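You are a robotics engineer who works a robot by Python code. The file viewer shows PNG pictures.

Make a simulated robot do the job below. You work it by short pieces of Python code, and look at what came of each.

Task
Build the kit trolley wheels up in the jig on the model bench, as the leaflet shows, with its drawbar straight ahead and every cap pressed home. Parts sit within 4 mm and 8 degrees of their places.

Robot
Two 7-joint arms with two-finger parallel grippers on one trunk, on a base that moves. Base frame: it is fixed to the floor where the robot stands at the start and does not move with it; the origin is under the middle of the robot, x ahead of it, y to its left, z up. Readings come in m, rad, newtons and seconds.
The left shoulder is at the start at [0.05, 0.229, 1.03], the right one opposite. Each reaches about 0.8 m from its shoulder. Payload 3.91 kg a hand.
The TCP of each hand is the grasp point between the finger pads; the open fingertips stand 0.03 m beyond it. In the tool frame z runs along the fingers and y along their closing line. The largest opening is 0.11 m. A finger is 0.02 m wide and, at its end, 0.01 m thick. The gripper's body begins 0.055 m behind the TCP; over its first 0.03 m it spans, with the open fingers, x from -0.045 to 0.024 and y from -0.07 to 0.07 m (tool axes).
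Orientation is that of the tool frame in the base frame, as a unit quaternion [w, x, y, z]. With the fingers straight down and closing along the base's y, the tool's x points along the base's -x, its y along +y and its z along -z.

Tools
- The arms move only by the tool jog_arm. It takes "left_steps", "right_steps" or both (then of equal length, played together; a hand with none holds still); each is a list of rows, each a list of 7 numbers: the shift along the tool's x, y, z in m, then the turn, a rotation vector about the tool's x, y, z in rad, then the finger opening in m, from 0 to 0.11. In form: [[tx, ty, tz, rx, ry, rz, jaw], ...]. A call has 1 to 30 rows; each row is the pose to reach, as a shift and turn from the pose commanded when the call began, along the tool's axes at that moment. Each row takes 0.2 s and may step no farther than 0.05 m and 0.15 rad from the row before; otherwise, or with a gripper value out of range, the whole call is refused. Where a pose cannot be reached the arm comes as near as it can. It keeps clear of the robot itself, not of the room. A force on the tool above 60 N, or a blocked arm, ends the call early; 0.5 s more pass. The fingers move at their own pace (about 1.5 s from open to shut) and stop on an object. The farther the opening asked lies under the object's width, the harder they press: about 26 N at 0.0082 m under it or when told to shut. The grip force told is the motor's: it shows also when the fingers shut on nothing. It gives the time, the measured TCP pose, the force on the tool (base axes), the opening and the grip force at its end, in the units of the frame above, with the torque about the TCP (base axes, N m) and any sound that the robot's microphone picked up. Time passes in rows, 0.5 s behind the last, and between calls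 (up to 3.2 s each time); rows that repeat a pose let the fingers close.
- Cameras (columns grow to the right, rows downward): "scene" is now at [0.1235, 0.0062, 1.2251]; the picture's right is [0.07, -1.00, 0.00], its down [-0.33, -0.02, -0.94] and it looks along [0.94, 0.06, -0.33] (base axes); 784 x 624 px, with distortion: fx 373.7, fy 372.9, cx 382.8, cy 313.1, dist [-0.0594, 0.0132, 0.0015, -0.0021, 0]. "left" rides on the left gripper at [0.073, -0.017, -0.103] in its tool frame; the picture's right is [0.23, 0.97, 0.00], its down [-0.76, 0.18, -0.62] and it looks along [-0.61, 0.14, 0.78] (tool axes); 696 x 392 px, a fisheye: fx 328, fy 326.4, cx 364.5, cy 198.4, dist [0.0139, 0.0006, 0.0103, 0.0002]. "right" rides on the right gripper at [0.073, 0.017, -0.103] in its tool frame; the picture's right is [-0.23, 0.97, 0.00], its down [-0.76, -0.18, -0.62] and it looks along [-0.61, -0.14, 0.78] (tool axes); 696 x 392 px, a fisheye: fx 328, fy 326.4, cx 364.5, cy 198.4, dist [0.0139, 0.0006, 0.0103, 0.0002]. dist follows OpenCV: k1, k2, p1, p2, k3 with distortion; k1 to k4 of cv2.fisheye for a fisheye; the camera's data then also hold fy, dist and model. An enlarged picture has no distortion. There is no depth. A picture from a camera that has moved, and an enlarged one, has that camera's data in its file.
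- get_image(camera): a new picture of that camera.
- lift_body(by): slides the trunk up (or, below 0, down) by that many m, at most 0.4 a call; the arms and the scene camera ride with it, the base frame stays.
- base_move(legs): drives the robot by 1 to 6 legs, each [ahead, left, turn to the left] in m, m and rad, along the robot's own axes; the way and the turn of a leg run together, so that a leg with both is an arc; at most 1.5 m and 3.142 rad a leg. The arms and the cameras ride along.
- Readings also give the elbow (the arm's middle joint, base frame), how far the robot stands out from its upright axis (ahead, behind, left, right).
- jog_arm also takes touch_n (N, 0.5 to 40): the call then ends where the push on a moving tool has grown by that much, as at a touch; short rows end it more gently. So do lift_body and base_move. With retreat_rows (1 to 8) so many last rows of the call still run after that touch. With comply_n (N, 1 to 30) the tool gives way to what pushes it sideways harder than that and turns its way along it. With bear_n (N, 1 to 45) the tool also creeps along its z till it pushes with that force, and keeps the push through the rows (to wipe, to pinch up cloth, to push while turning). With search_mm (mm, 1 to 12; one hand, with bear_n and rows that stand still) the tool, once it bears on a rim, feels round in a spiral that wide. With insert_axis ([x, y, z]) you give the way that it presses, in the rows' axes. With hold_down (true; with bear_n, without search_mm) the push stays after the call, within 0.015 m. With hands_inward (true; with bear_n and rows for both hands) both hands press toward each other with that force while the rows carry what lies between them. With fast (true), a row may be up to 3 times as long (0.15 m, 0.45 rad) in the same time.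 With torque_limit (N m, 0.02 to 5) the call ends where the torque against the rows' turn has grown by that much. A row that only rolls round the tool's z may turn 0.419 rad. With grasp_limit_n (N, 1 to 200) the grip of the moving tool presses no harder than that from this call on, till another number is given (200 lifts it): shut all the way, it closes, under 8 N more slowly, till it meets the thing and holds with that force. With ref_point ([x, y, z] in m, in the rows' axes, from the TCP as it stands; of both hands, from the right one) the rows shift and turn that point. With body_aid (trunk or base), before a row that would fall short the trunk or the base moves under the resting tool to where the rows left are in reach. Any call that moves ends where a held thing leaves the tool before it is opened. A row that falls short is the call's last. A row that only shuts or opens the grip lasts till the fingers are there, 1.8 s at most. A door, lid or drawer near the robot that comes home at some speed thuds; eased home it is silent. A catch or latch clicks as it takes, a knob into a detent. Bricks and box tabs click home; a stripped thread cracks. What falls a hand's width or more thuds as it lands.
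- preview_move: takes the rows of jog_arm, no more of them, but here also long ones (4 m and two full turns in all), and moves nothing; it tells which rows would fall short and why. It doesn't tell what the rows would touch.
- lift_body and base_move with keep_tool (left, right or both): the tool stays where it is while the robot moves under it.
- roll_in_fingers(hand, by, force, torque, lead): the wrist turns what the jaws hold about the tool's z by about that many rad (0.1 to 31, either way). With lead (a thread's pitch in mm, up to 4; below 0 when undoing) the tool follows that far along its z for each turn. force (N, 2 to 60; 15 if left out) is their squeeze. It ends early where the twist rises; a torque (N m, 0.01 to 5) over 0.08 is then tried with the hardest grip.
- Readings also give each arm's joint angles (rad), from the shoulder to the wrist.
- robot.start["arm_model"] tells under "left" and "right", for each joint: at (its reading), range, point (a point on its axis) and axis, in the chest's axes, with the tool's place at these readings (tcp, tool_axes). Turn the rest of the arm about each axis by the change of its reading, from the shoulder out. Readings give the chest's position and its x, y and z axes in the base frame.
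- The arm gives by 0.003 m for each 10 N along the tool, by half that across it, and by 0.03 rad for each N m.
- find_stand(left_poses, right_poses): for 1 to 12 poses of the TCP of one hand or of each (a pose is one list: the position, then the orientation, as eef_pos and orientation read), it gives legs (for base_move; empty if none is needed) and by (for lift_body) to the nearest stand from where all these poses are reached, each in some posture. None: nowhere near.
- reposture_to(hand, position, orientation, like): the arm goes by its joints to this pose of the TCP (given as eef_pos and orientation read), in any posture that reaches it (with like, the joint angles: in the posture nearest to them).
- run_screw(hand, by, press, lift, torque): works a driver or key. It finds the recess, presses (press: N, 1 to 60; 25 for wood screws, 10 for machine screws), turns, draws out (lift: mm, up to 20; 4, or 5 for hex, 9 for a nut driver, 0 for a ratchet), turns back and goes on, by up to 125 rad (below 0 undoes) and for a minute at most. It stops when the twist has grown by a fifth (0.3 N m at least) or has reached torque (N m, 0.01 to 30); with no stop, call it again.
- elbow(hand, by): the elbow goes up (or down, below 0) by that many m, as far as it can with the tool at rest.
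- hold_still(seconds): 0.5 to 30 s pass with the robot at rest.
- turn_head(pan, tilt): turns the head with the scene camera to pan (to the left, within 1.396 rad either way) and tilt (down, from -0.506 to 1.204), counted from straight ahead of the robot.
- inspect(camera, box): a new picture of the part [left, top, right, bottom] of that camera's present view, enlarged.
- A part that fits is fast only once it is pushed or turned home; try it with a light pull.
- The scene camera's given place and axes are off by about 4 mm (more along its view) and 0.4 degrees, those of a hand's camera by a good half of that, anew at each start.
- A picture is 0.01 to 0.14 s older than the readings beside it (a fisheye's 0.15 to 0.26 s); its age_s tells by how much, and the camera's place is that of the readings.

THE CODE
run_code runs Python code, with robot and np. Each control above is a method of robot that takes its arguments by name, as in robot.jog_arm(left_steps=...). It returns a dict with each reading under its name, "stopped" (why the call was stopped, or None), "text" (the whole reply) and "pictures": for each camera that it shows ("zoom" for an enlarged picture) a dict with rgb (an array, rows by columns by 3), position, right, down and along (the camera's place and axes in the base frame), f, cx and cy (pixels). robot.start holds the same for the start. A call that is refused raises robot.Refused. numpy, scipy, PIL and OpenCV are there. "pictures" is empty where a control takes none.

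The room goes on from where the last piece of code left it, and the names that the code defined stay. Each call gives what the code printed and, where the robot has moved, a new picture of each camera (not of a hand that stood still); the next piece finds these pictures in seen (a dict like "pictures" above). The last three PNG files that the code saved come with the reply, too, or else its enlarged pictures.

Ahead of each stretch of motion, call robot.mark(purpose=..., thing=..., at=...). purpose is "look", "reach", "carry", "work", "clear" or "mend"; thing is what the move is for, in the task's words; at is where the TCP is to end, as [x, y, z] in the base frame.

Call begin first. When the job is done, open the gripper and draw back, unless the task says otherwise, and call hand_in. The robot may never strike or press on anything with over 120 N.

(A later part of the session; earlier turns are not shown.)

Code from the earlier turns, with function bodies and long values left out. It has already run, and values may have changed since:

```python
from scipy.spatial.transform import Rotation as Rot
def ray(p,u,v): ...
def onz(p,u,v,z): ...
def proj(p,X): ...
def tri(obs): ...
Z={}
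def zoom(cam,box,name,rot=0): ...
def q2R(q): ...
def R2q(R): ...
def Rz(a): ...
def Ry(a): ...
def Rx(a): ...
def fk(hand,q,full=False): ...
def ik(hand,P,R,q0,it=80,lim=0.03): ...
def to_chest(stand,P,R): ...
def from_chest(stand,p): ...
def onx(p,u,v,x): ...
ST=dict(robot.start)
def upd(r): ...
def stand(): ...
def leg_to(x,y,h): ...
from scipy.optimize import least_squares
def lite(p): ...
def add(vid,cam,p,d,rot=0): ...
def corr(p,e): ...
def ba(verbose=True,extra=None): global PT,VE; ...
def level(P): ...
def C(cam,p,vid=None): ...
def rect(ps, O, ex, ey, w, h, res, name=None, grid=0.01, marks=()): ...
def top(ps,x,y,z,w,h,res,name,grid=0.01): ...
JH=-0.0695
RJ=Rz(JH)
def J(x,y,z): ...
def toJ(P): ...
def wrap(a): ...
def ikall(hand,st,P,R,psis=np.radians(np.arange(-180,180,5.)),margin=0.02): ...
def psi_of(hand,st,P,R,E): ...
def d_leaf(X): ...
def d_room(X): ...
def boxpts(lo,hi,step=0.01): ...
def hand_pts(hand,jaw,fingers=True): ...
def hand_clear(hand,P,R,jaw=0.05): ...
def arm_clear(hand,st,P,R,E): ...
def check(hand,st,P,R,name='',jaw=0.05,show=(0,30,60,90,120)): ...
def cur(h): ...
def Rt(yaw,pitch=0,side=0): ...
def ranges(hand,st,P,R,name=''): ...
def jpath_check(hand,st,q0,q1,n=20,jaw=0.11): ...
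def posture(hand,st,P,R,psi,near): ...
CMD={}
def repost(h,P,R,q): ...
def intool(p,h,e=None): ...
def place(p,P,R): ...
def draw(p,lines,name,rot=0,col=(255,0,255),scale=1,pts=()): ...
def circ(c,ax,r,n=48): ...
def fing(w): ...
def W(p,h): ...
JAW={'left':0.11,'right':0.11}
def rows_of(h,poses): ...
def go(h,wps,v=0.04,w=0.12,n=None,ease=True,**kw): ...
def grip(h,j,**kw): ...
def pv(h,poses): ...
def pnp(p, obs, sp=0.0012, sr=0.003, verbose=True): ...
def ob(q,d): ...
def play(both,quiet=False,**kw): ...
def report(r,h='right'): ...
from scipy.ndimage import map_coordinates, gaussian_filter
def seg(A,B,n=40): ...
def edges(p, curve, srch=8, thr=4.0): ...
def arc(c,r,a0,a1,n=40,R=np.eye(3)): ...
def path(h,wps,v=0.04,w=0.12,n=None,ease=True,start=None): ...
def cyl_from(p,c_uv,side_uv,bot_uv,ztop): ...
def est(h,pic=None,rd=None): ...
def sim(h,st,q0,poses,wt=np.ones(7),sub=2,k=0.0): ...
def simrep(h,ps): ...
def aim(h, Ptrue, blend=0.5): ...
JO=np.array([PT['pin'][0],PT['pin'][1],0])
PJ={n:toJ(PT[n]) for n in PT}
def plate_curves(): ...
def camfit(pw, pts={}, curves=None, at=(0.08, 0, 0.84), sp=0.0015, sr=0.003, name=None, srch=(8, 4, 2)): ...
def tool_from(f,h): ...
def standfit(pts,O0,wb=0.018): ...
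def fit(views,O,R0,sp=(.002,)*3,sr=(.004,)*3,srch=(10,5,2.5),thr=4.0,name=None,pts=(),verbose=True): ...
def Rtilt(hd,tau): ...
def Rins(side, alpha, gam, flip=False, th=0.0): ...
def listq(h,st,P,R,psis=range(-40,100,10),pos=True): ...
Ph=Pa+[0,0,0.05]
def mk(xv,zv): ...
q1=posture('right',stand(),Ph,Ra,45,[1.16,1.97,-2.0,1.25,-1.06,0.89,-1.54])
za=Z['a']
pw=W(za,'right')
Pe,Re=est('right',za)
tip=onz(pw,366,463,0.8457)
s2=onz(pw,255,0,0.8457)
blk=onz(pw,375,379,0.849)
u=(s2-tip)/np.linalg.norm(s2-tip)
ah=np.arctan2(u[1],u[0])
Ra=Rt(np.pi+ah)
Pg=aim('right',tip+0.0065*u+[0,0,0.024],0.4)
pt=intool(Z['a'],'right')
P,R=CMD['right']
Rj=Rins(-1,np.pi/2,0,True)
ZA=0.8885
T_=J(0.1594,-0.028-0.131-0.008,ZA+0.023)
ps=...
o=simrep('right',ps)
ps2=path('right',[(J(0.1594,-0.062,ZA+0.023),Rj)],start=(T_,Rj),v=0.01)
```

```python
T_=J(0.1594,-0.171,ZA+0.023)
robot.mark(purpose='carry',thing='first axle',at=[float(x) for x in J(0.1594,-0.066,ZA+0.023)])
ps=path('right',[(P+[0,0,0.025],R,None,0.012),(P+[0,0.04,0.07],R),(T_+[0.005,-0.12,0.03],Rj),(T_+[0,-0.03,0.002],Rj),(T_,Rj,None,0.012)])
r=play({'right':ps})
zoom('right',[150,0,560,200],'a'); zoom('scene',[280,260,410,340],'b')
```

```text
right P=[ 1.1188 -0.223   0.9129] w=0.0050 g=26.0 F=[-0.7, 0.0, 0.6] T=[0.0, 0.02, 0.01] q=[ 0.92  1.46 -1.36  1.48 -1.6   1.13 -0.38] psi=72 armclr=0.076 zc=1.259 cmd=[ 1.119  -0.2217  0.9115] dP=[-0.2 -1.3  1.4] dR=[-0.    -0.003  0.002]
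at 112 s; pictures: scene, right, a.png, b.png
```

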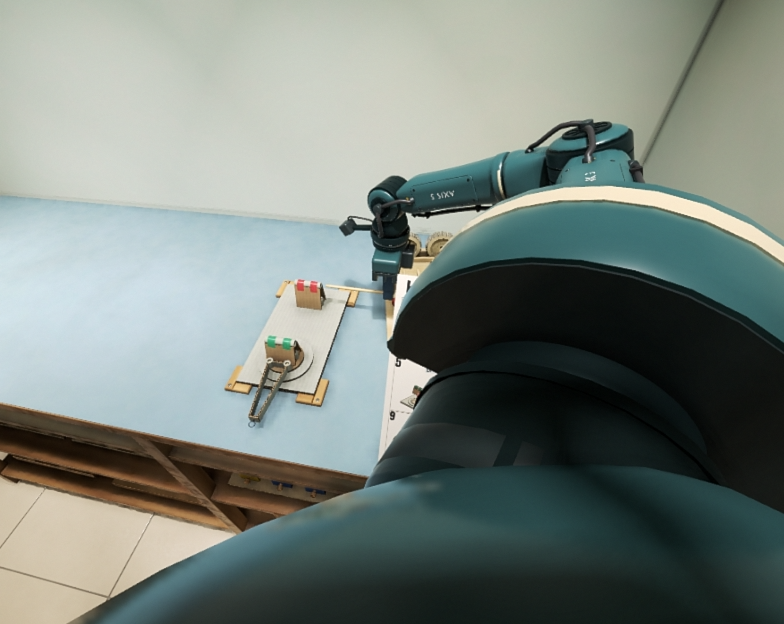

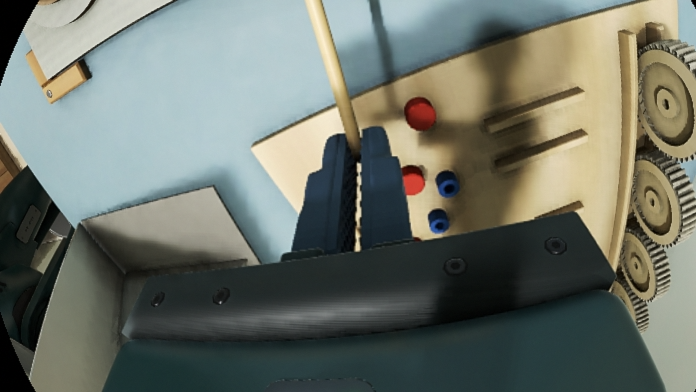

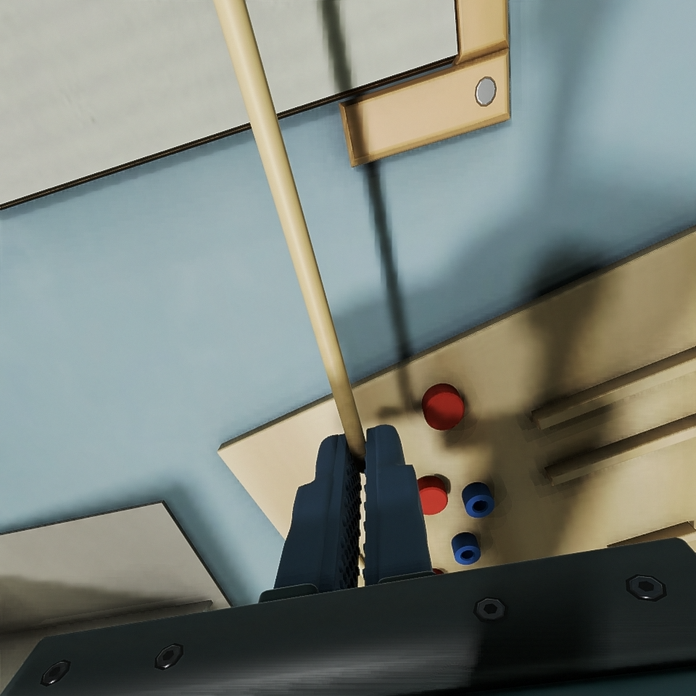

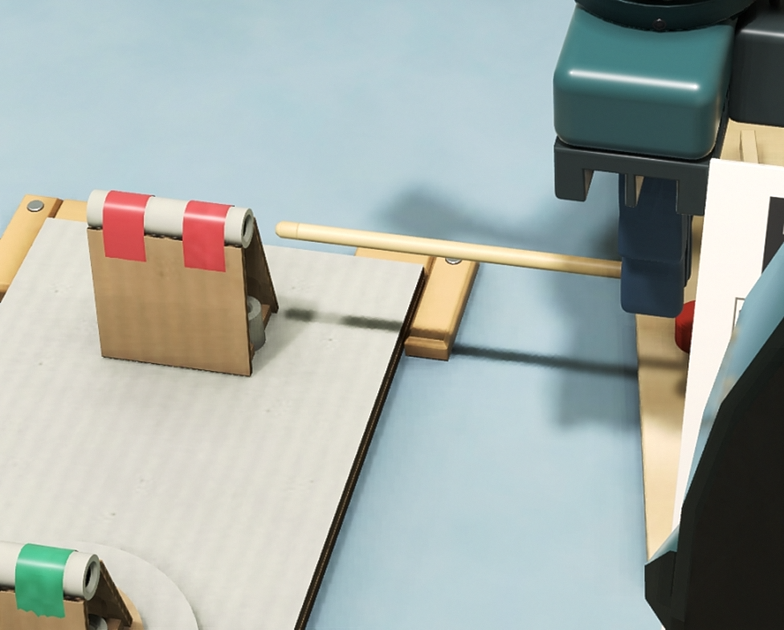

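```python
PJ.update({n:toJ(PT[n]) for n in PT})
def plane(p,a,b_):
    o,d1=ray(p,*a);_,d2=ray(p,*b_); n=np.cross(d1,d2); n/=np.linalg.norm(n); return n,n@o
def line_at(pl,jy,O=None,Rb=None):
    O=JO if O is None else O; Rb=RJ if Rb is None else Rb
    A=np.array([pl[0][0],pl[1][0],Rb[:,1]]); return (np.linalg.solve(A,[pl[0][1],pl[1][1],Rb[:,1]@O+jy])-O)@Rb
def onplane(p,u,v,n,X):
    o,d=ray(p,u,v); return o+d*((np.array(X)-o)@n)/(d@n)
def shaft(p,a,b_,half=14,n=25):
    # middle line of a bright shaft between two rough pixels
    im=gaussian_filter(p['rgb'].astype(np.float32),(0.8,0.8,0)); a=np.array(a,float);b_=np.array(b_,float); t=(b_-a)/np.linalg.norm(b_-a); nn=np.array([-t[1],t[0]]); out=[]
    for s_ in np.linspace(0,1,n):
        c=a+s_*(b_-a); s=np.arange(-half,half+.01,.25); xy=c+s[:,None]*nn
        pr=np.stack([map_coordinates(im[...,k],[xy[:,1],xy[:,0]],order=1,mode='nearest') for k in range(3)],-1); g=np.linalg.norm(np.gradient(pr,axis=0),axis=1)
        m=len(s)//2; k_=max(4,m//4); e1=s[g[:m-k_].argmax()]; e2=s[m+k_+g[m+k_:].argmax()]; out.append((s_,(e1+e2)/2,e2-e1))
    out=np.array(out); f_=least_squares(lambda x:x[0]+x[1]*out[:,0]-out[:,1],[0,0],loss='cauchy',f_scale=0.3).x
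    print('shaft width',np.round(out[[0,n//2,-1],2],1),'scatter %.2f'%np.median(np.abs(f_[0]+f_[1]*out[:,0]-out[:,1])))
    return a+f_[0]*nn,b_+(f_[0]+f_[1])*nn
fh=camfit(W(Z['a'],'right'),dict(sBR=(485.5,91.5),pBR=(458,55)),at=(.16,-.08,.86),name='a',srch=(3,2))
zc=zoom('scene',[225,260,400,410],'c')
fs=camfit(C('scene',zc),at=(.16,0,.86),sp=.002,sr=.002)
ha,sb=fh(Z['a']),fs(Z['b'])
pl=[plane(ha,*shaft(ha,(231,2),(345,400),half=22)),plane(sb,*shaft(sb,(300,232),(615,268),half=13))]
for jy in(-0.17,-0.1,-0.035,0.028): print(jy,line_at(pl,jy))
print('mouth',toJ(onplane(sb,248,228,RJ[:,0],J(0.1594,0,0))),'tip',toJ(onplane(sb,277,229.5,RJ[:,0],J(0.1594,0,0))))
print(toJ(tool_from(fh,'right')[0]),toJ(CMD['right'][0]))
```

```text
fit [ 0.13  0.53  0.68  0.18  0.86 -1.28] n 65 med 0.43 in<1px 55 pts [ 1.9 -2.1 -1.9  0.5]
fit [-0.98  0.27  2.16  2.19  2.46  1.7 ] n 319 med 0.06 in<1px 316 pts []
shaft width [30.5 24.2 18.8] scatter 0.13
shaft width [17.2 15.2 17.2] scatter 0.13
-0.17 [ 0.1603 -0.17    0.8891]
-0.1 [ 0.1597 -0.1     0.8893]
-0.035 [ 0.1591 -0.035   0.8895]
0.028 [0.1586 0.028  0.8897]
mouth [ 0.1594 -0.0283  0.8879] tip [ 0.1594 -0.0388  0.8889]
[ 0.1597 -0.1725  0.9119] [ 0.1594 -0.171   0.9115]
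at 112 s; pictures: a.png, c.png
```

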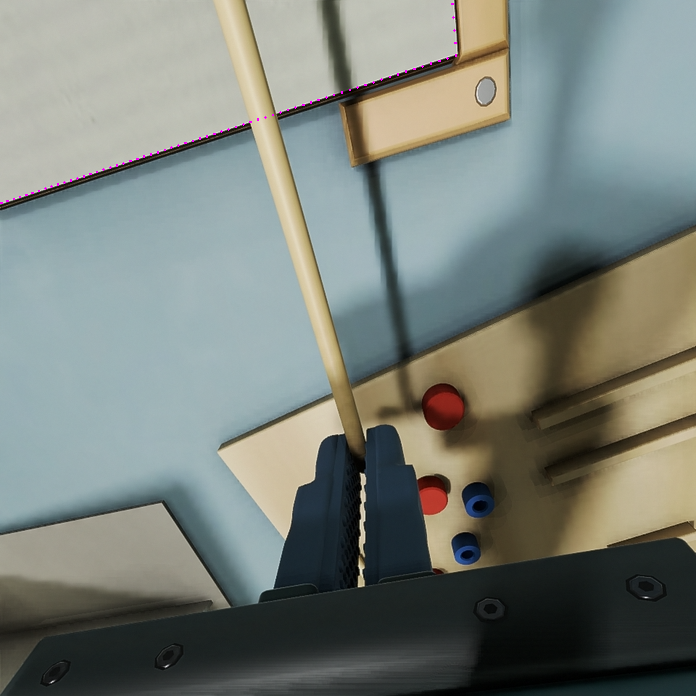

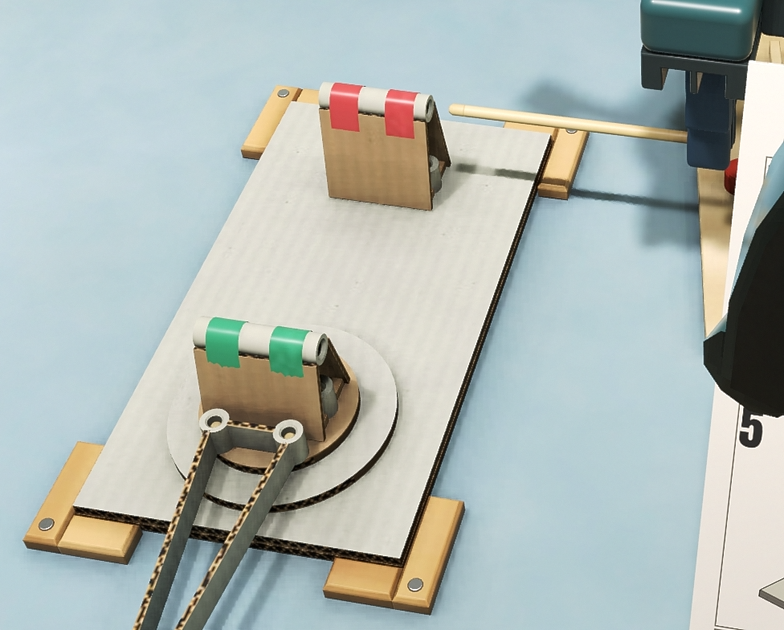

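```python
P,R=CMD['right']; R1=Rx(-0.002)@Rz(-0.007)@R
P1=P+RJ@[-0.0007,0.003,-0.0010]
r=go('right',[(P1,R1,None,0.002),(P1+RJ@[0,0.014,0],R1,None,0.003),(P1+RJ@[0,0.1035,0],R1,None,0.005)],ease=False,touch_n=6)
zoom('right',[200,0,500,200],'a'); zoom('scene',[265,260,375,330],'b')
```

```text
right P=[ 1.1251 -0.1148  0.9103] w=0.0050 g=25.6 F=[0.0, -0.8, -0.6] T=[0.03, 0.0, -0.02] q=[ 1.04  1.14 -1.34  1.2  -1.68  1.26 -0.34] psi=84 armclr=0.052 zc=1.264 cmd=[ 1.1257 -0.1154  0.9105] dP=[-0.6  0.6 -0.2] dR=[ 0.002 -0.006  0.002]
at 117 s; pictures: scene, right, a.png, b.png
```

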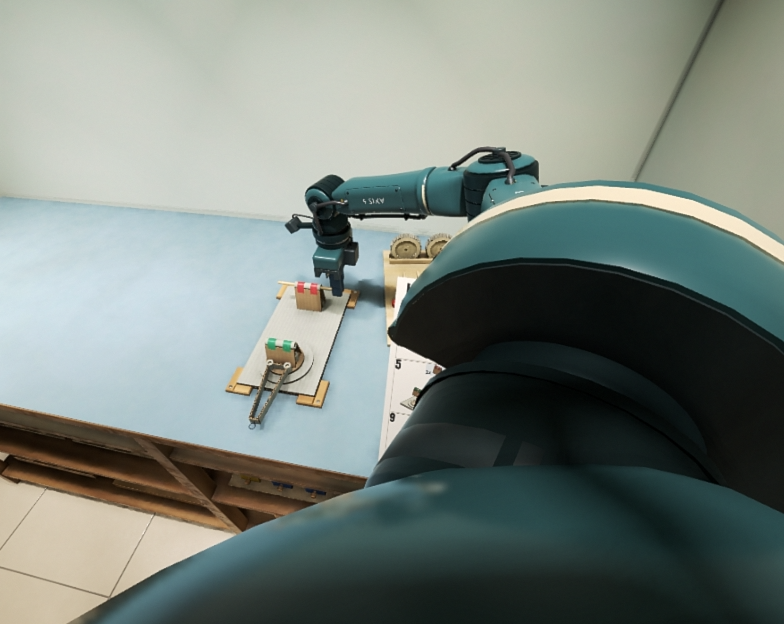

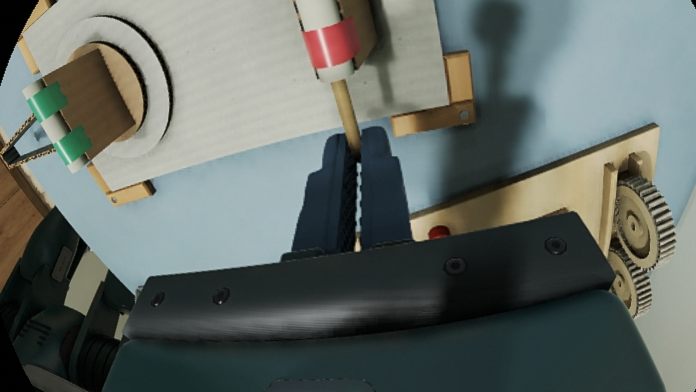

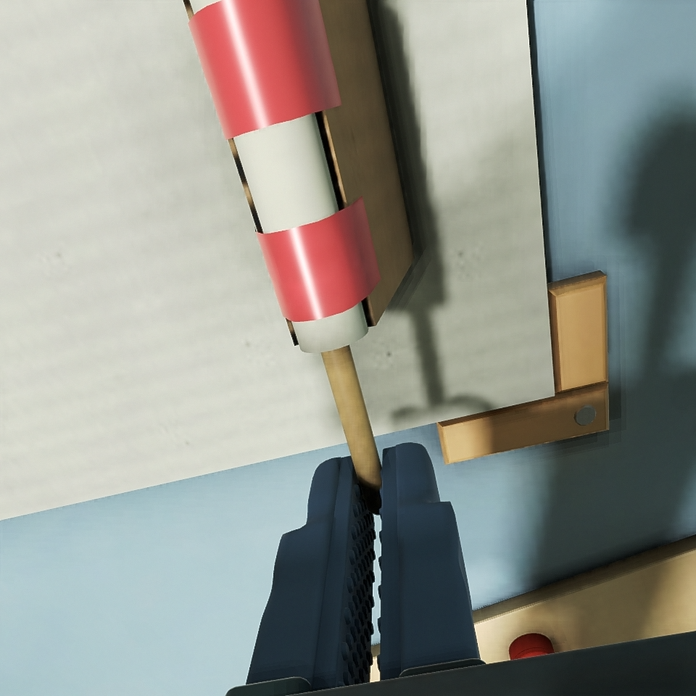

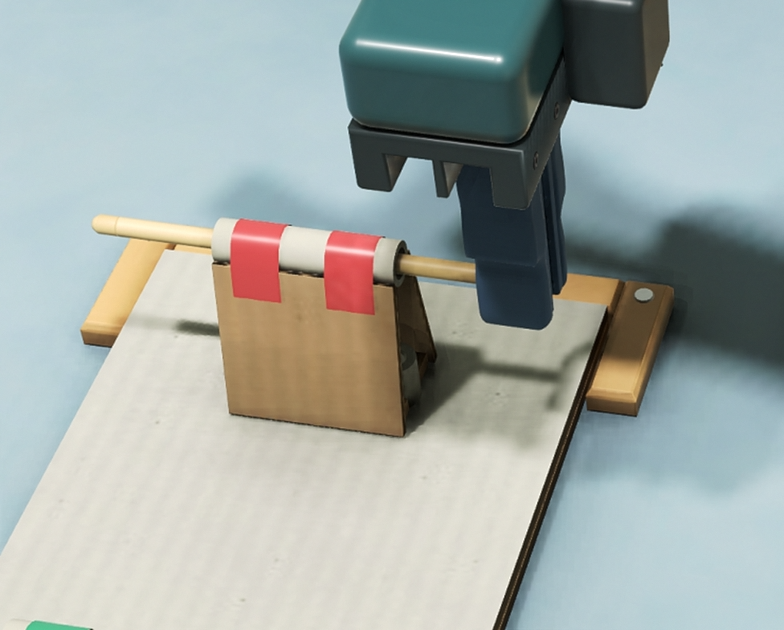

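```python
fs=camfit(C('scene',Z['b']),dict(sBR=(643.5,294.5),pBL=(165,250),pBR=(607.5,303.5)),at=(.16,0,.86),sp=.002,sr=.002); sb=fs(Z['b'])
print('left tip',toJ(onplane(sb,93,223.5,RJ[:,0],J(0.1594,0,0))))
P,R=CMD['right']; st=stand()
u=np.array([1.084-1.1007,-0.3069+0.4423,0]);u/=np.linalg.norm(u); ah=np.arctan2(u[1],u[0]); Ra=Rt(np.pi+ah)
Pa=np.array([1.1007,-0.4423,0.8595])+0.016*u; Ph=Pa+[0,0,0.045]
JAW['right']=0.016
ps=path('right',[(P+[0,0,0.02],R,0.016,0.015),(P+[0,-0.04,0.055],R,0.018),([1.115,-0.24,0.965],Rt(np.pi+1.6),0.02)])
o=simrep('right',ps); q0=o[-1,:7]
for psi in (35,45):
    q1=posture('right',st,Ph,Ra,psi,[0.8,1.9,-1.7,1.6,-1.3,0.7,-1.0]); print(psi,q1); print(jpath_check('right',st,q0,q1,n=7,jaw=0.03))
    o2=sim('right',st,q1,path('right',[(Pa,Ra)],start=(Ph,Ra),v=0.012)); print(o2[-1])
ps3=path('right',[(P+[0,0,0.02],R,0.016,0.015),(P+[0,-0.04,0.05],R,0.018),([1.105,-0.38,0.94],Ra,0.02),(Ph,Ra),(Pa,Ra)]); simrep('right',ps3);
```

```text
fit [-2.66  0.3   2.6  -1.39  1.25  0.03] n 130 med 0.15 in<1px 129 pts [-1.5 -0.1 -0.6 -1.1  0.1  0.7]
left tip [0.1594 0.0669 0.8888]
sim n=7 end q=[ 1.    1.58 -1.35  1.6  -1.57  1.22 -0.48] psi 75..86 end 75  min arm 0.054 hand 0.083 err 0.0001
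35 [ 0.4467  1.8857 -1.452   1.6333 -1.1637  0.6161 -1.0292]
[[ 1.115  -0.24    0.965   0.0828  0.0998     nan]
 [ 1.1085 -0.2681  0.9438  0.0736  0.0944  2.0472]
 [ 1.1031 -0.2978  0.9271  0.0686  0.0902  3.3449]
 [ 1.0992 -0.3287  0.9148  0.0656  0.0874  3.8263]
 [ 1.0971 -0.3606  0.9069  0.0642  0.0861  3.4441]
 [ 1.0969 -0.3932  0.9034  0.0645  0.0859  2.1723]
 [ 1.0987 -0.4265  0.9045  0.0668  0.0869     nan]]
[ 0.4265  1.7661 -1.4969  1.5403 -1.1701  0.5463 -1.0306 32.6127  0.0696  0.0592  0.    ]
45 [ 0.8523  1.8874 -1.7163  1.6333 -1.3323  0.7385 -0.9639]
[[ 1.115  -0.24    0.965   0.0828  0.0998     nan]
 [ 1.1138 -0.2676  0.9494  0.0784  0.0966  0.7728]
 [ 1.112  -0.2968  0.9359  0.0763  0.0934  1.2884]
 [ 1.1096 -0.3274  0.9245  0.0746  0.0902  1.5048]
 [ 1.1066 -0.3593  0.9154  0.0724  0.0869  1.3845]
 [ 1.103  -0.3923  0.9087  0.0698  0.0836  0.8945]
 [ 1.0988 -0.4265  0.9045  0.0668  0.08       nan]]
[ 0.8357  1.773  -1.8127  1.5403 -1.2949  0.6247 -0.9807 39.3454  0.0644  0.0592  0.    ]
sim n=13 end q=[ 0.85  1.77 -1.82  1.54 -1.3   0.63 -0.98] psi 40..86 end 40  min arm 0.054 hand 0.059 err 0.0001
at 117 s; pictures: none, as the robot has not moved
```

```python
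robot.mark(purpose='clear',thing='first axle',at=[float(P[0]),float(P[1]),0.94])
r=grip('right',0.016,quiet=True)
robot.mark(purpose='reach',thing='second axle',at=[float(x) for x in Pa])
r=go('right',[(P+[0,0,0.02],R,0.016,0.015),(P+[0,-0.04,0.05],R,0.018),([1.105,-0.38,0.935],Ra,0.02),(Pa+[0,0,0.04],Ra,0.02),(Pa+[0,0,0.018],Ra,0.018,0.01)]); RD11=dict(ST)
zoom('right',[270,0,450,200],'a')
```

```text
right P=[ 1.1009 -0.4252  0.8767] w=0.0191 g=0.0 F=[0.4, 0.2, -0.8] T=[0.0, 0.01, 0.01] q=[ 0.9   1.83 -1.8   1.58 -1.33  0.69 -0.96] psi=43 armclr=0.069 zc=1.259 cmd=[ 1.0987 -0.4264  0.8775] dP=[ 2.2  1.2 -0.8] dR=[ 0.001 -0.001 -0.001]
at 121 s; pictures: scene, right, a.png
```

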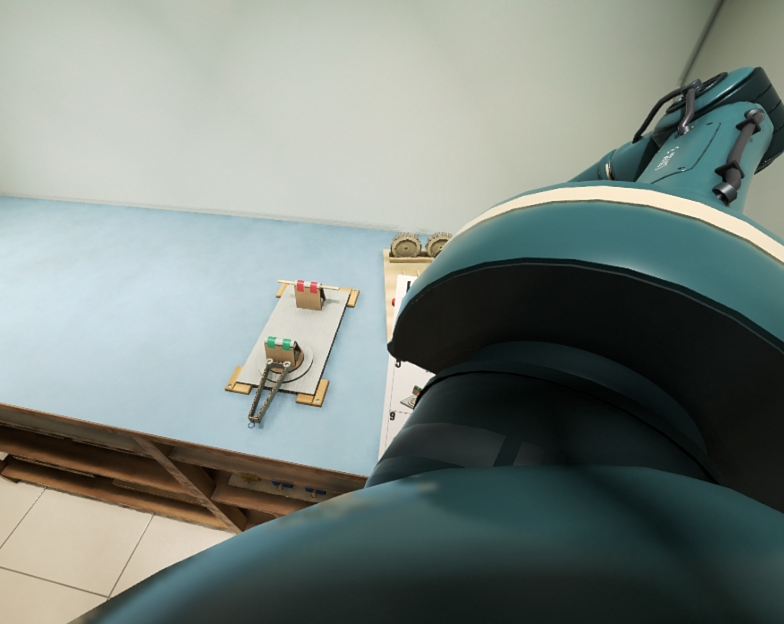

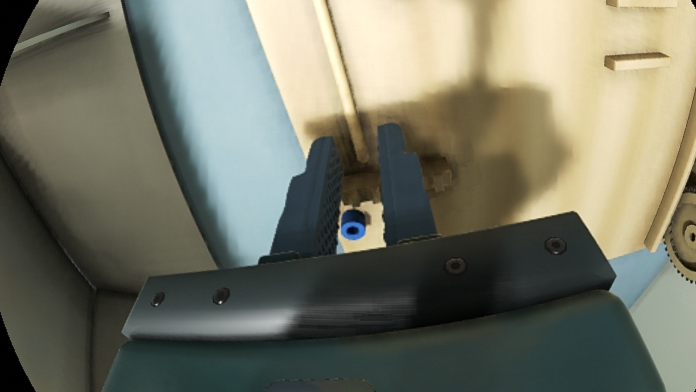

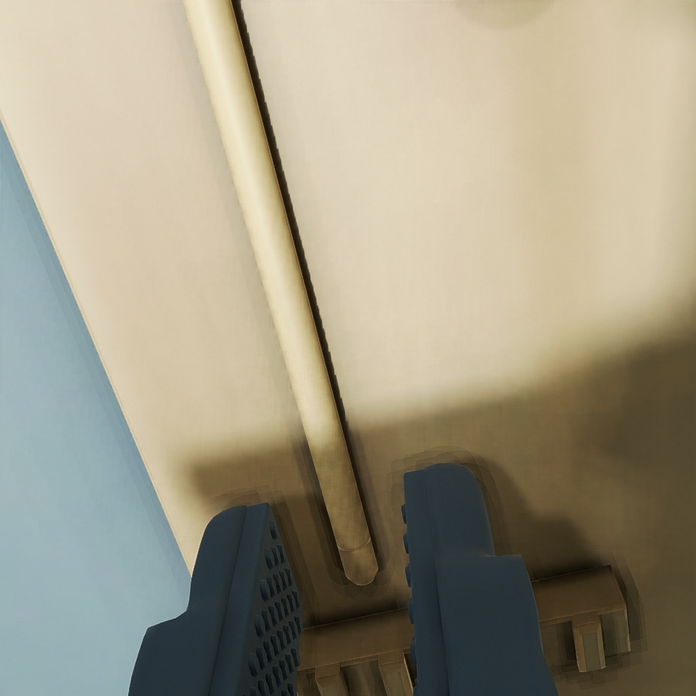

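```python
pt=intool(Z['a'],'right'); A=onz(pt,363,583,0.0455);B=onz(pt,208,0,0.0455); print(A,B,(B[1]-A[1])/(B[0]-A[0]))
P,R=CMD['right']; y0=A[1]+(B[1]-A[1])/(B[0]-A[0])*(-A[0]); P1=P+R@[0,y0-0.0003,0]
r=go('right',[(P1+[0,0,-0.012],R,0.017,0.005),(P1+[0,0,-0.023],R,0.017,0.0015)],ease=False,touch_n=3)
```

```text
[-0.0174 -0.0014  0.0455] [ 0.0702 -0.0008  0.0455] 0.006133776396766362
right P=[ 1.0967 -0.4257  0.8586] w=0.0172 g=0.0 F=[0.0, -0.7, 0.8] T=[0.02, 0.01, 0.02] q=[ 0.88  1.79 -1.84  1.55 -1.32  0.64 -0.97] psi=40 armclr=0.061 zc=1.259 cmd=[ 1.0972 -0.4266  0.8586] dP=[-0.5  0.9  0. ] dR=[ 0.003 -0.003 -0.001]
    stopped in row 9 (right hand): the force on the tool changed by as much as was asked; the commanded pose now lies on the row's line, as far along as the tool got
at 124 s; pictures: scene, right
```

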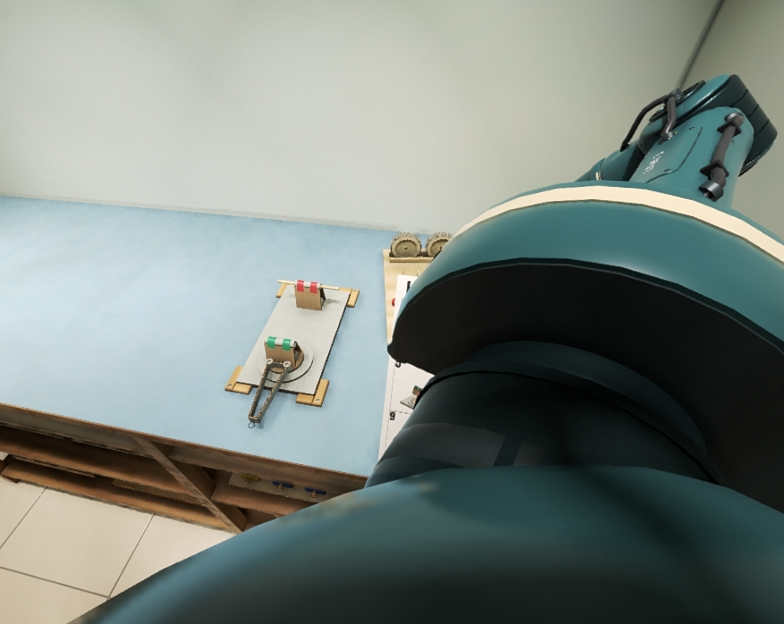

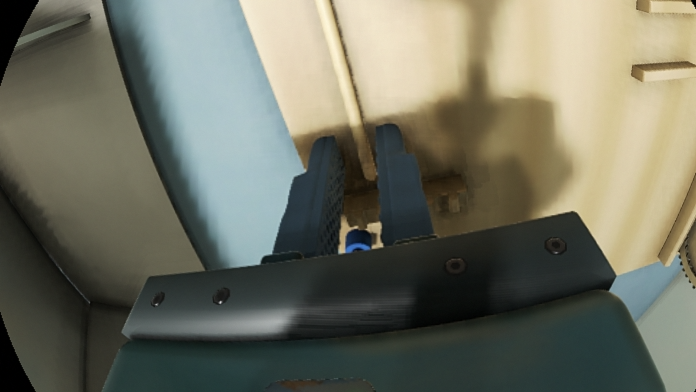

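```python
P,R=CMD['right']; P1=P+[0,0,0.0003]
r=play({'right':[(P1,R,JAW['right']),(P1,R,0.0)]})
zoom('right',[270,0,450,200],'a')
P,R=CMD['right']
def Rax(yaw,gam): return Rot.from_rotvec(-gam*RJ[:,1]).as_matrix()@Rt(yaw)
for gam in (0.2,0.35):
    Rj=Rins(1,np.pi/2,gam,True); print(np.abs(Rj-Rax(2.5*np.pi+JH,gam)).max())
    T_=J(0,0.028+0.120+0.010,ZA)-0.027*Rj[:,2]
    ps=path('right',[(P+[0,0,0.025],R,None,0.012),(P+[0.01,0.04,0.08],R),([1.11,-0.20,0.975],Rt(5.0)),([1.07,-0.05,0.985],Rt(5.8)),([1.02,0.07,0.975],Rax(6.8,gam/2)),(T_+[0.005,0.03,0.04],Rax(7.6,gam)),(T_+RJ@[0,0.025,0.002],Rj),(T_,Rj,None,0.012)],w=0.135)
    o=simrep('right',ps); print(o[:,6].min(), min(d_leaf(p_+r_@[0.12,0,0.027])[0] for p_,r_,_ in ps))
    ps2=path('right',[(T_+RJ@[0,-0.106,0],Rj)],start=(T_,Rj),v=0.01); print(sim('right',stand(),o[-1,:7],ps2)[[3,7,-1]])
```

```text
right P=[ 1.0968 -0.4252  0.8587] w=0.0050 g=26.0 F=[0.4, 0.3, 0.2] T=[-0.01, 0.0, 0.03] q=[ 0.88  1.79 -1.84  1.56 -1.32  0.64 -0.96] psi=40 armclr=0.061 zc=1.259 cmd=[ 1.0972 -0.4266  0.8589] dP=[-0.4  1.4 -0.2] dR=[ 0.001 -0.001 -0.001]
2.220446049250313e-16
sim n=34 end q=[ 1.46  0.43 -1.99  0.92 -1.58  1.17 -2.99] psi 41..96 end 68  min arm 0.045 hand 0.059 err 0.0102
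-3.00197 0.09116901987372386
[[ 1.5016  0.5496 -2.0175  1.1326 -1.6263  1.1517 -2.8847 67.7003  0.0936  0.2269  0.0001]
 [ 1.5366  0.6658 -2.0514  1.3291 -1.6833  1.1367 -2.7956 67.3466  0.0921  0.1903  0.0001]
 [ 1.5665  0.7766 -2.0846  1.5006 -1.7448  1.1276 -2.7233 67.2702  0.0831  0.1529  0.    ]]
6.245004513516506e-17
sim n=34 end q=[ 1.29  0.45 -1.62  0.99 -2.05  1.37 -2.88] psi 41..96 end 88  min arm 0.046 hand 0.059 err 0.0001
-2.965447236780724 0.09117392755403737
[[ 1.28    0.5682 -1.6277  1.1927 -2.0691  1.3882 -2.8012 87.5645  0.0436  0.2272  0.    ]
 [ 1.2703  0.6884 -1.6398  1.3838 -2.0918  1.4046 -2.7271 86.7279  0.0344  0.1907  0.    ]
 [ 1.2582  0.8021 -1.6526  1.5529 -2.1168  1.4137 -2.6662 85.7988  0.0307  0.1534  0.    ]]
at 124 s; pictures: scene, right, a.png
```

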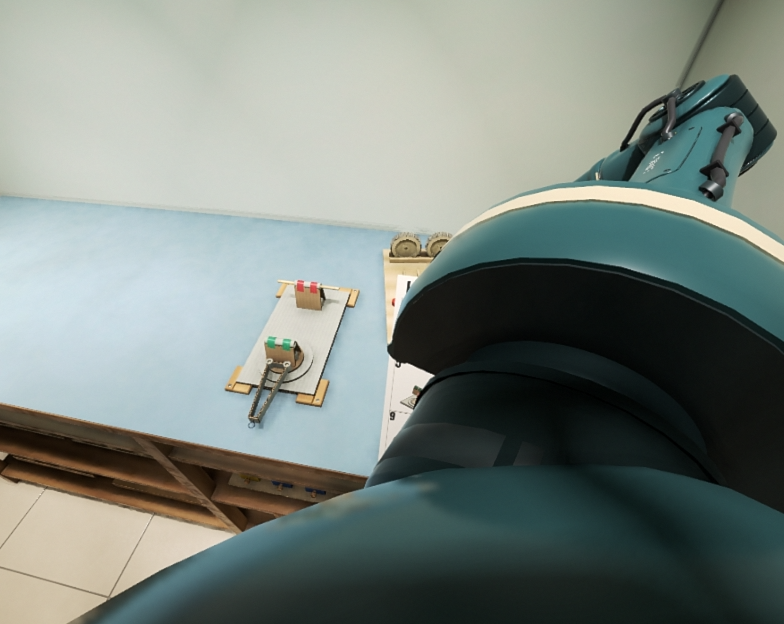

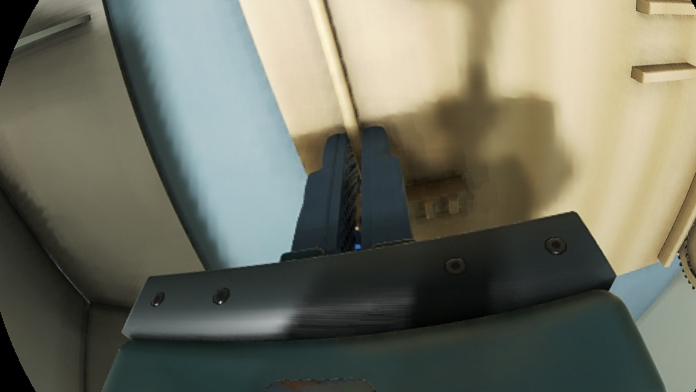

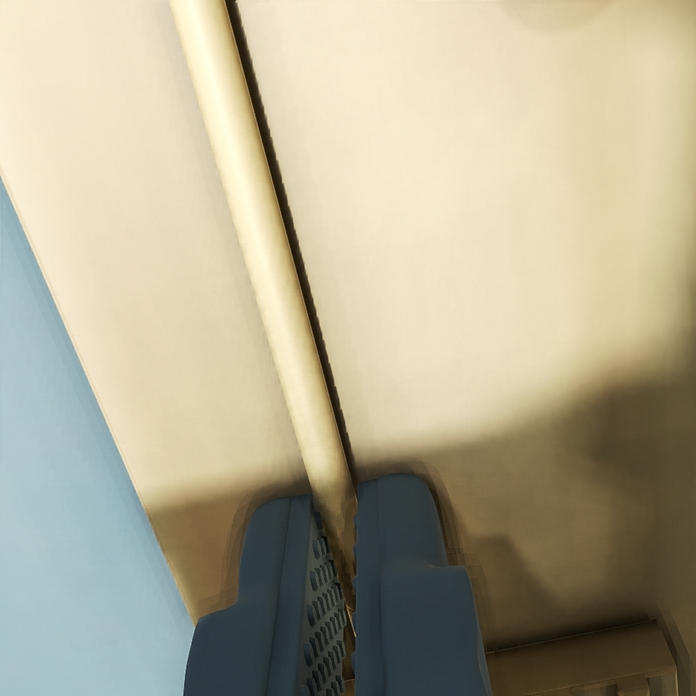

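```python
gam=0.38; Rj=Rins(1,np.pi/2,gam,True); T_=J(0,0.028+0.120+0.011,ZA)-0.027*Rj[:,2]
ps=path('right',[(P+[0,0,0.025],R,None,0.012),(P+[0.01,0.04,0.075],R),([1.11,-0.22,0.955],Rt(5.0)),([1.07,-0.06,0.965],Rt(5.8)),([1.01,0.08,0.965],Rax(6.8,gam/2)),(T_+[0.004,0.022,0.035],Rax(7.55,gam)),(T_+RJ@[0,0.016,0.002],Rj),(T_,Rj,None,0.008)],w=0.14)
o=simrep('right',ps); print(o[:,6].min(), min(d_leaf(p_+r_@[0.12,0,0.027])[0] for p_,r_,_ in ps))
robot.mark(purpose='carry',thing='second axle',at=[float(x) for x in T_+RJ@[0,-0.107,0]])
r=play({'right':ps[:14]}); pv('right',ps[14:])
zoom('right',[270,0,450,200],'a')
```

```text
sim n=33 end q=[ 1.3   0.44 -1.66  0.99 -2.05  1.36 -2.86] psi 41..94 end 86  min arm 0.044 hand 0.058 err 0.0001
-2.907332111673462 0.09115942346625168
right P=[ 1.0762 -0.0801  0.9629] w=0.0050 g=26.0 F=[-0.4, 0.6, 0.2] T=[0.02, 0.0, 0.03] q=[ 1.16  1.15 -1.34  1.42 -1.71  1.4  -1.19] psi=90 armclr=0.062 zc=1.259 cmd=[ 1.0753 -0.0814  0.9637] dP=[ 0.9  1.3 -0.8] dR=[-0.002  0.001 -0.002]
every row is in reach
at 128 s; pictures: scene, right, a.png
```

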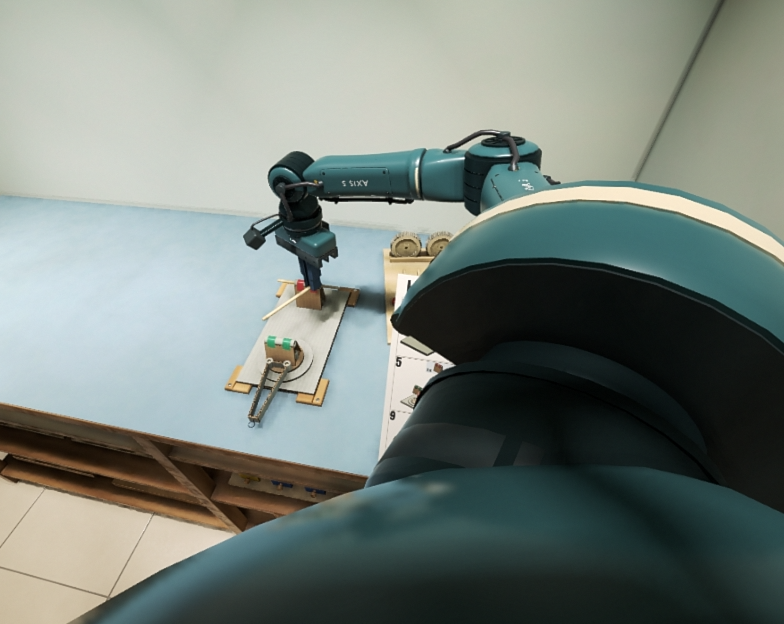

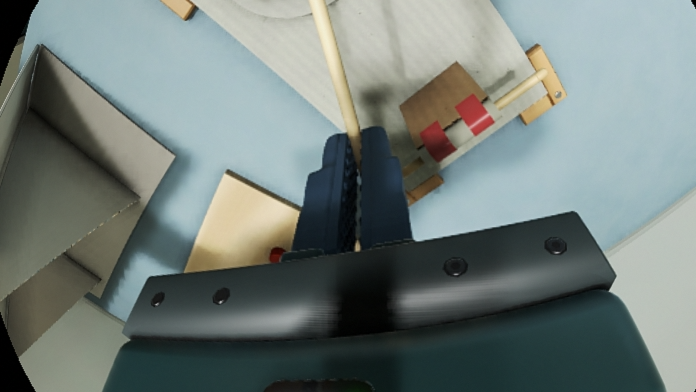

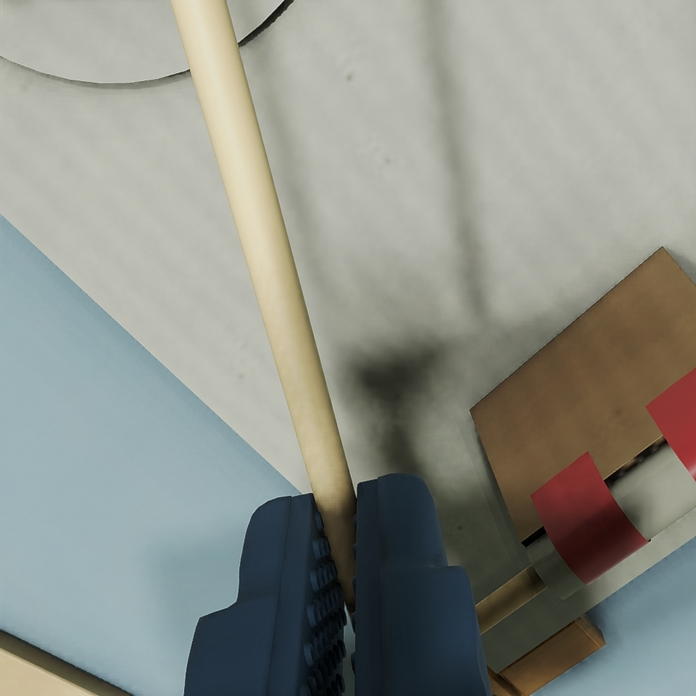

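```python
r=play({'right':ps[14:]})
zoom('right',[150,0,560,200],'a'); zoom('scene',[175,300,325,400],'b')
```

```text
right P=[0.9723 0.1198 0.913 ] w=0.0050 g=26.1 F=[-0.9, -0.3, -0.1] T=[0.04, 0.03, 0.01] q=[ 1.31  0.44 -1.67  0.98 -2.04  1.35 -2.86] psi=86 armclr=0.069 zc=1.259 cmd=[0.973  0.1193 0.9136] dP=[-0.7  0.5 -0.6] dR=[ 0.002 -0.002  0.001]
at 132 s; pictures: scene, right, a.png, b.png
```

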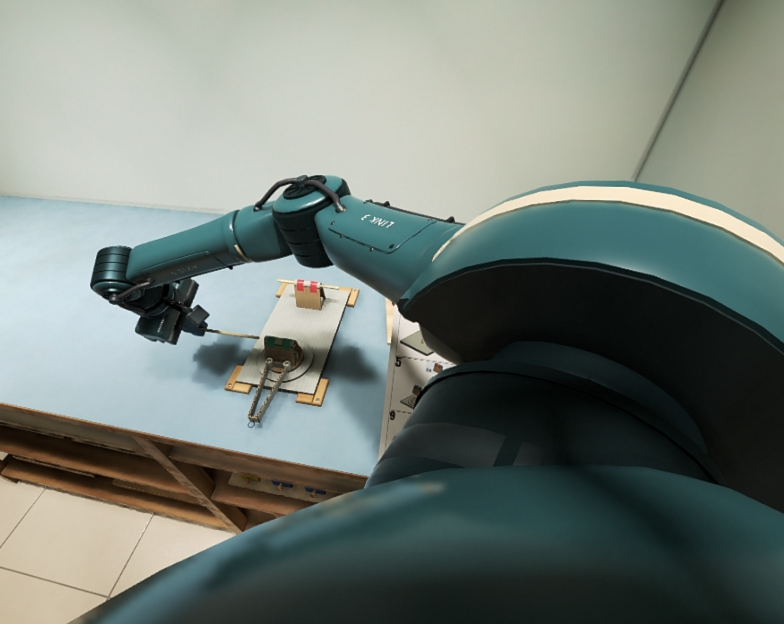

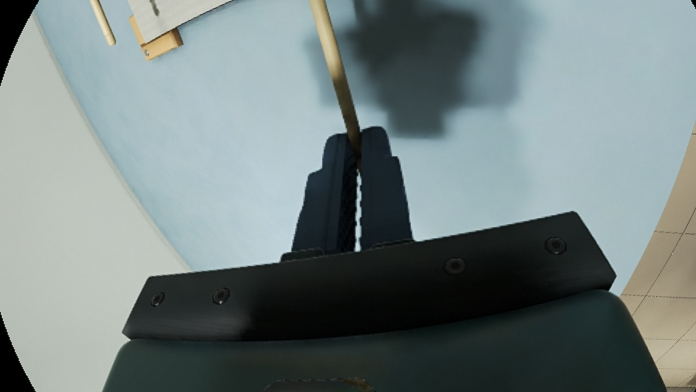

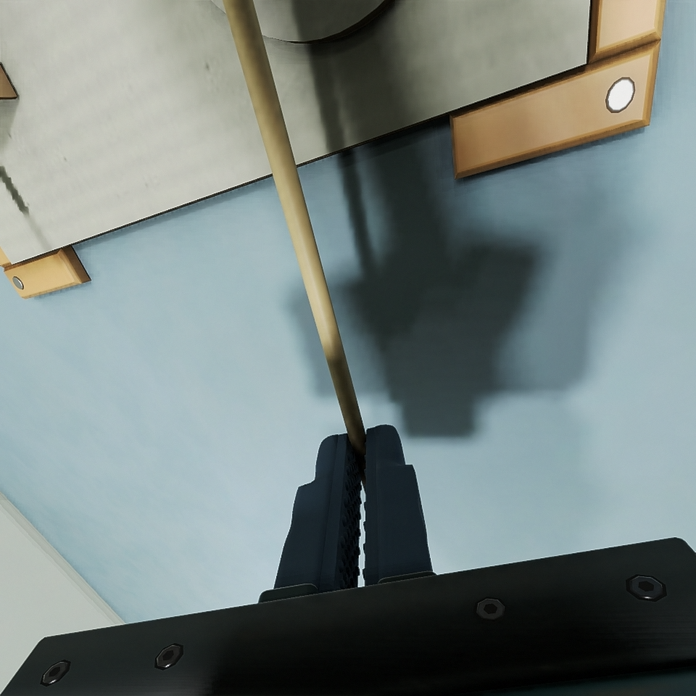

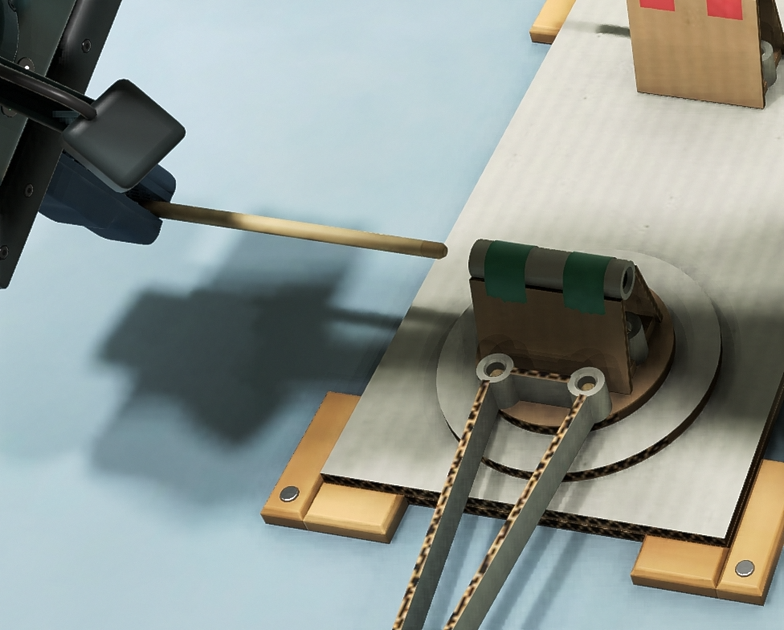

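```python
fh=camfit(W(Z['a'],'right'),dict(sFL=(621,95.5),pFL=(587,64),sBL=(18,283),pBL=(11,263)),at=(0,.08,.86),name='a',srch=(3,2))
zc=zoom('scene',[215,270,370,435],'c')
fs=camfit(C('scene',zc),at=(0,0,.86),sp=.002,sr=.002,name='c')
ha,sb=fh(Z['a']),fs(Z['b']); Pt_,Rt__=tool_from(fh,'right'); print(toJ(Pt_),toJ(CMD['right'][0]),toJ(cur('right')[0]),Rot.from_matrix(Rt__@CMD['right'][1].T).as_rotvec())
p1=plane(ha,*shaft(ha,(238,2),(347,400),half=22)); p2=plane(sb,*shaft(sb,(190,213),(425,248),half=13)); p3=(Rt__[:,2],Rt__[:,2]@(Pt_+0.027*Rt__[:,2]))
for jy in(0.16,0.1,0.038,-0.028): print(jy,line_at([p1,p3],jy),line_at([p2,p3],jy),line_at([p1,p2],jy))
print('right mouth',toJ(onplane(sb,628,280.5,RJ[:,0],J(0,0,0))),'tip',toJ(onplane(sb,447,251,RJ[:,0],J(0,0,0))))
A=toJ(onz(sb,495,367.5,0.8615));B=toJ(onz(sb,586,380,0.8615)); print(A,B,np.arctan2(B[0]-A[0],A[1]-B[1]))
```

```text
fit [-3.27  0.15 -1.47 -2.77 -7.87  0.71] n 112 med 0.24 in<1px 109 pts [-0.   4.5  0.3 -1.9  1.   2.   0.5  0.9]
fit [-1.94  0.25  2.53  1.94  1.82  1.16] n 298 med 0.05 in<1px 294 pts []
[-0.0069  0.1594  0.9143] [-0.01    0.159   0.9136] [-0.0107  0.1595  0.913 ] [ 0.0039  0.0065 -0.0011]
shaft width [30.  24.2 18. ] scatter 0.10
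shaft width [16.2 17.  16.2] scatter 0.09
0.16 [0.0024 0.16   0.889 ] [0.0007 0.16   0.8883] [0.0088 0.16   0.8777]
0.1 [0.0022 0.1    0.8887] [0.0007 0.1    0.8881] [0.0081 0.1    0.8785]
0.038 [0.002  0.038  0.8885] [0.0006 0.038  0.8879] [0.0073 0.038  0.8792]
-0.028 [ 0.0018 -0.028   0.8882] [ 0.0006 -0.028   0.8877] [ 0.0065 -0.028   0.8801]
right mouth [-0.     -0.0275  0.8872] tip [-0.      0.039   0.8891]
[-0.0267  0.0165  0.8615] [-0.0262 -0.0169  0.8615] 0.015846073517734868
at 132 s; pictures: a.png, c.png
```

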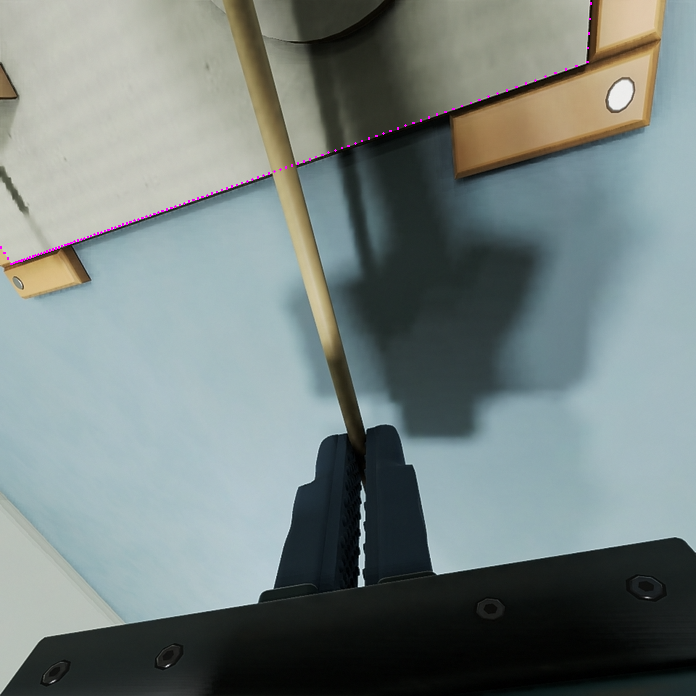

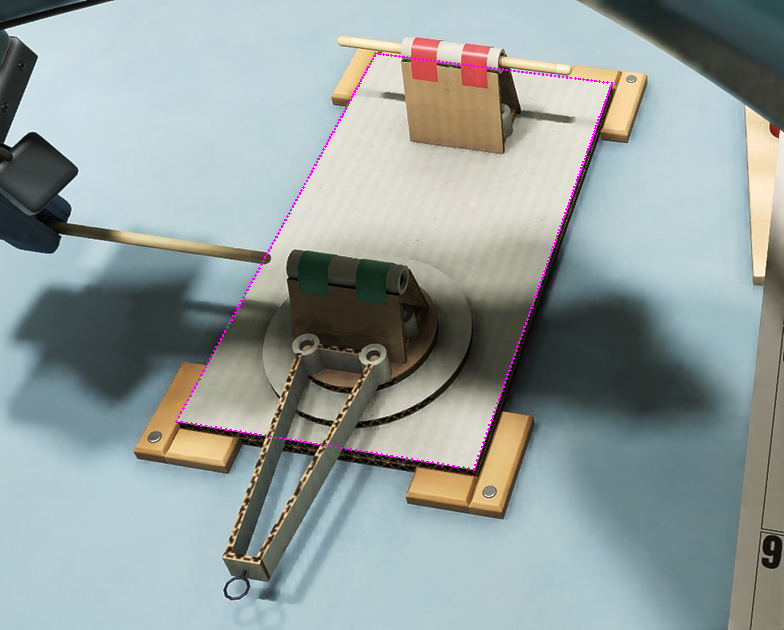

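```python
P,R=CMD['right']; P1=P+RJ@[-0.0012,-0.003,-0.0004]
r=go('right',[(P1,R,None,0.002),(P1+RJ@[0,-0.015,0],R,None,0.003),(P1+RJ@[0,-0.1035,0],R,None,0.005)],ease=False,touch_n=6)
zoom('right',[200,0,500,200],'a'); zoom('scene',[215,270,370,435],'c')
```

```text
right P=[0.9633 0.0132 0.9139] w=0.0050 g=26.1 F=[0.2, -0.9, -1.0] T=[0.03, 0.04, -0.02] q=[ 1.3   0.79 -1.72  1.56 -2.12  1.41 -2.63] psi=84 armclr=0.036 zc=1.259 cmd=[0.9644 0.0131 0.9132] dP=[-1.1  0.1  0.7] dR=[ 0.002 -0.002  0.001]
at 137 s; pictures: scene, right, a.png, c.png
```

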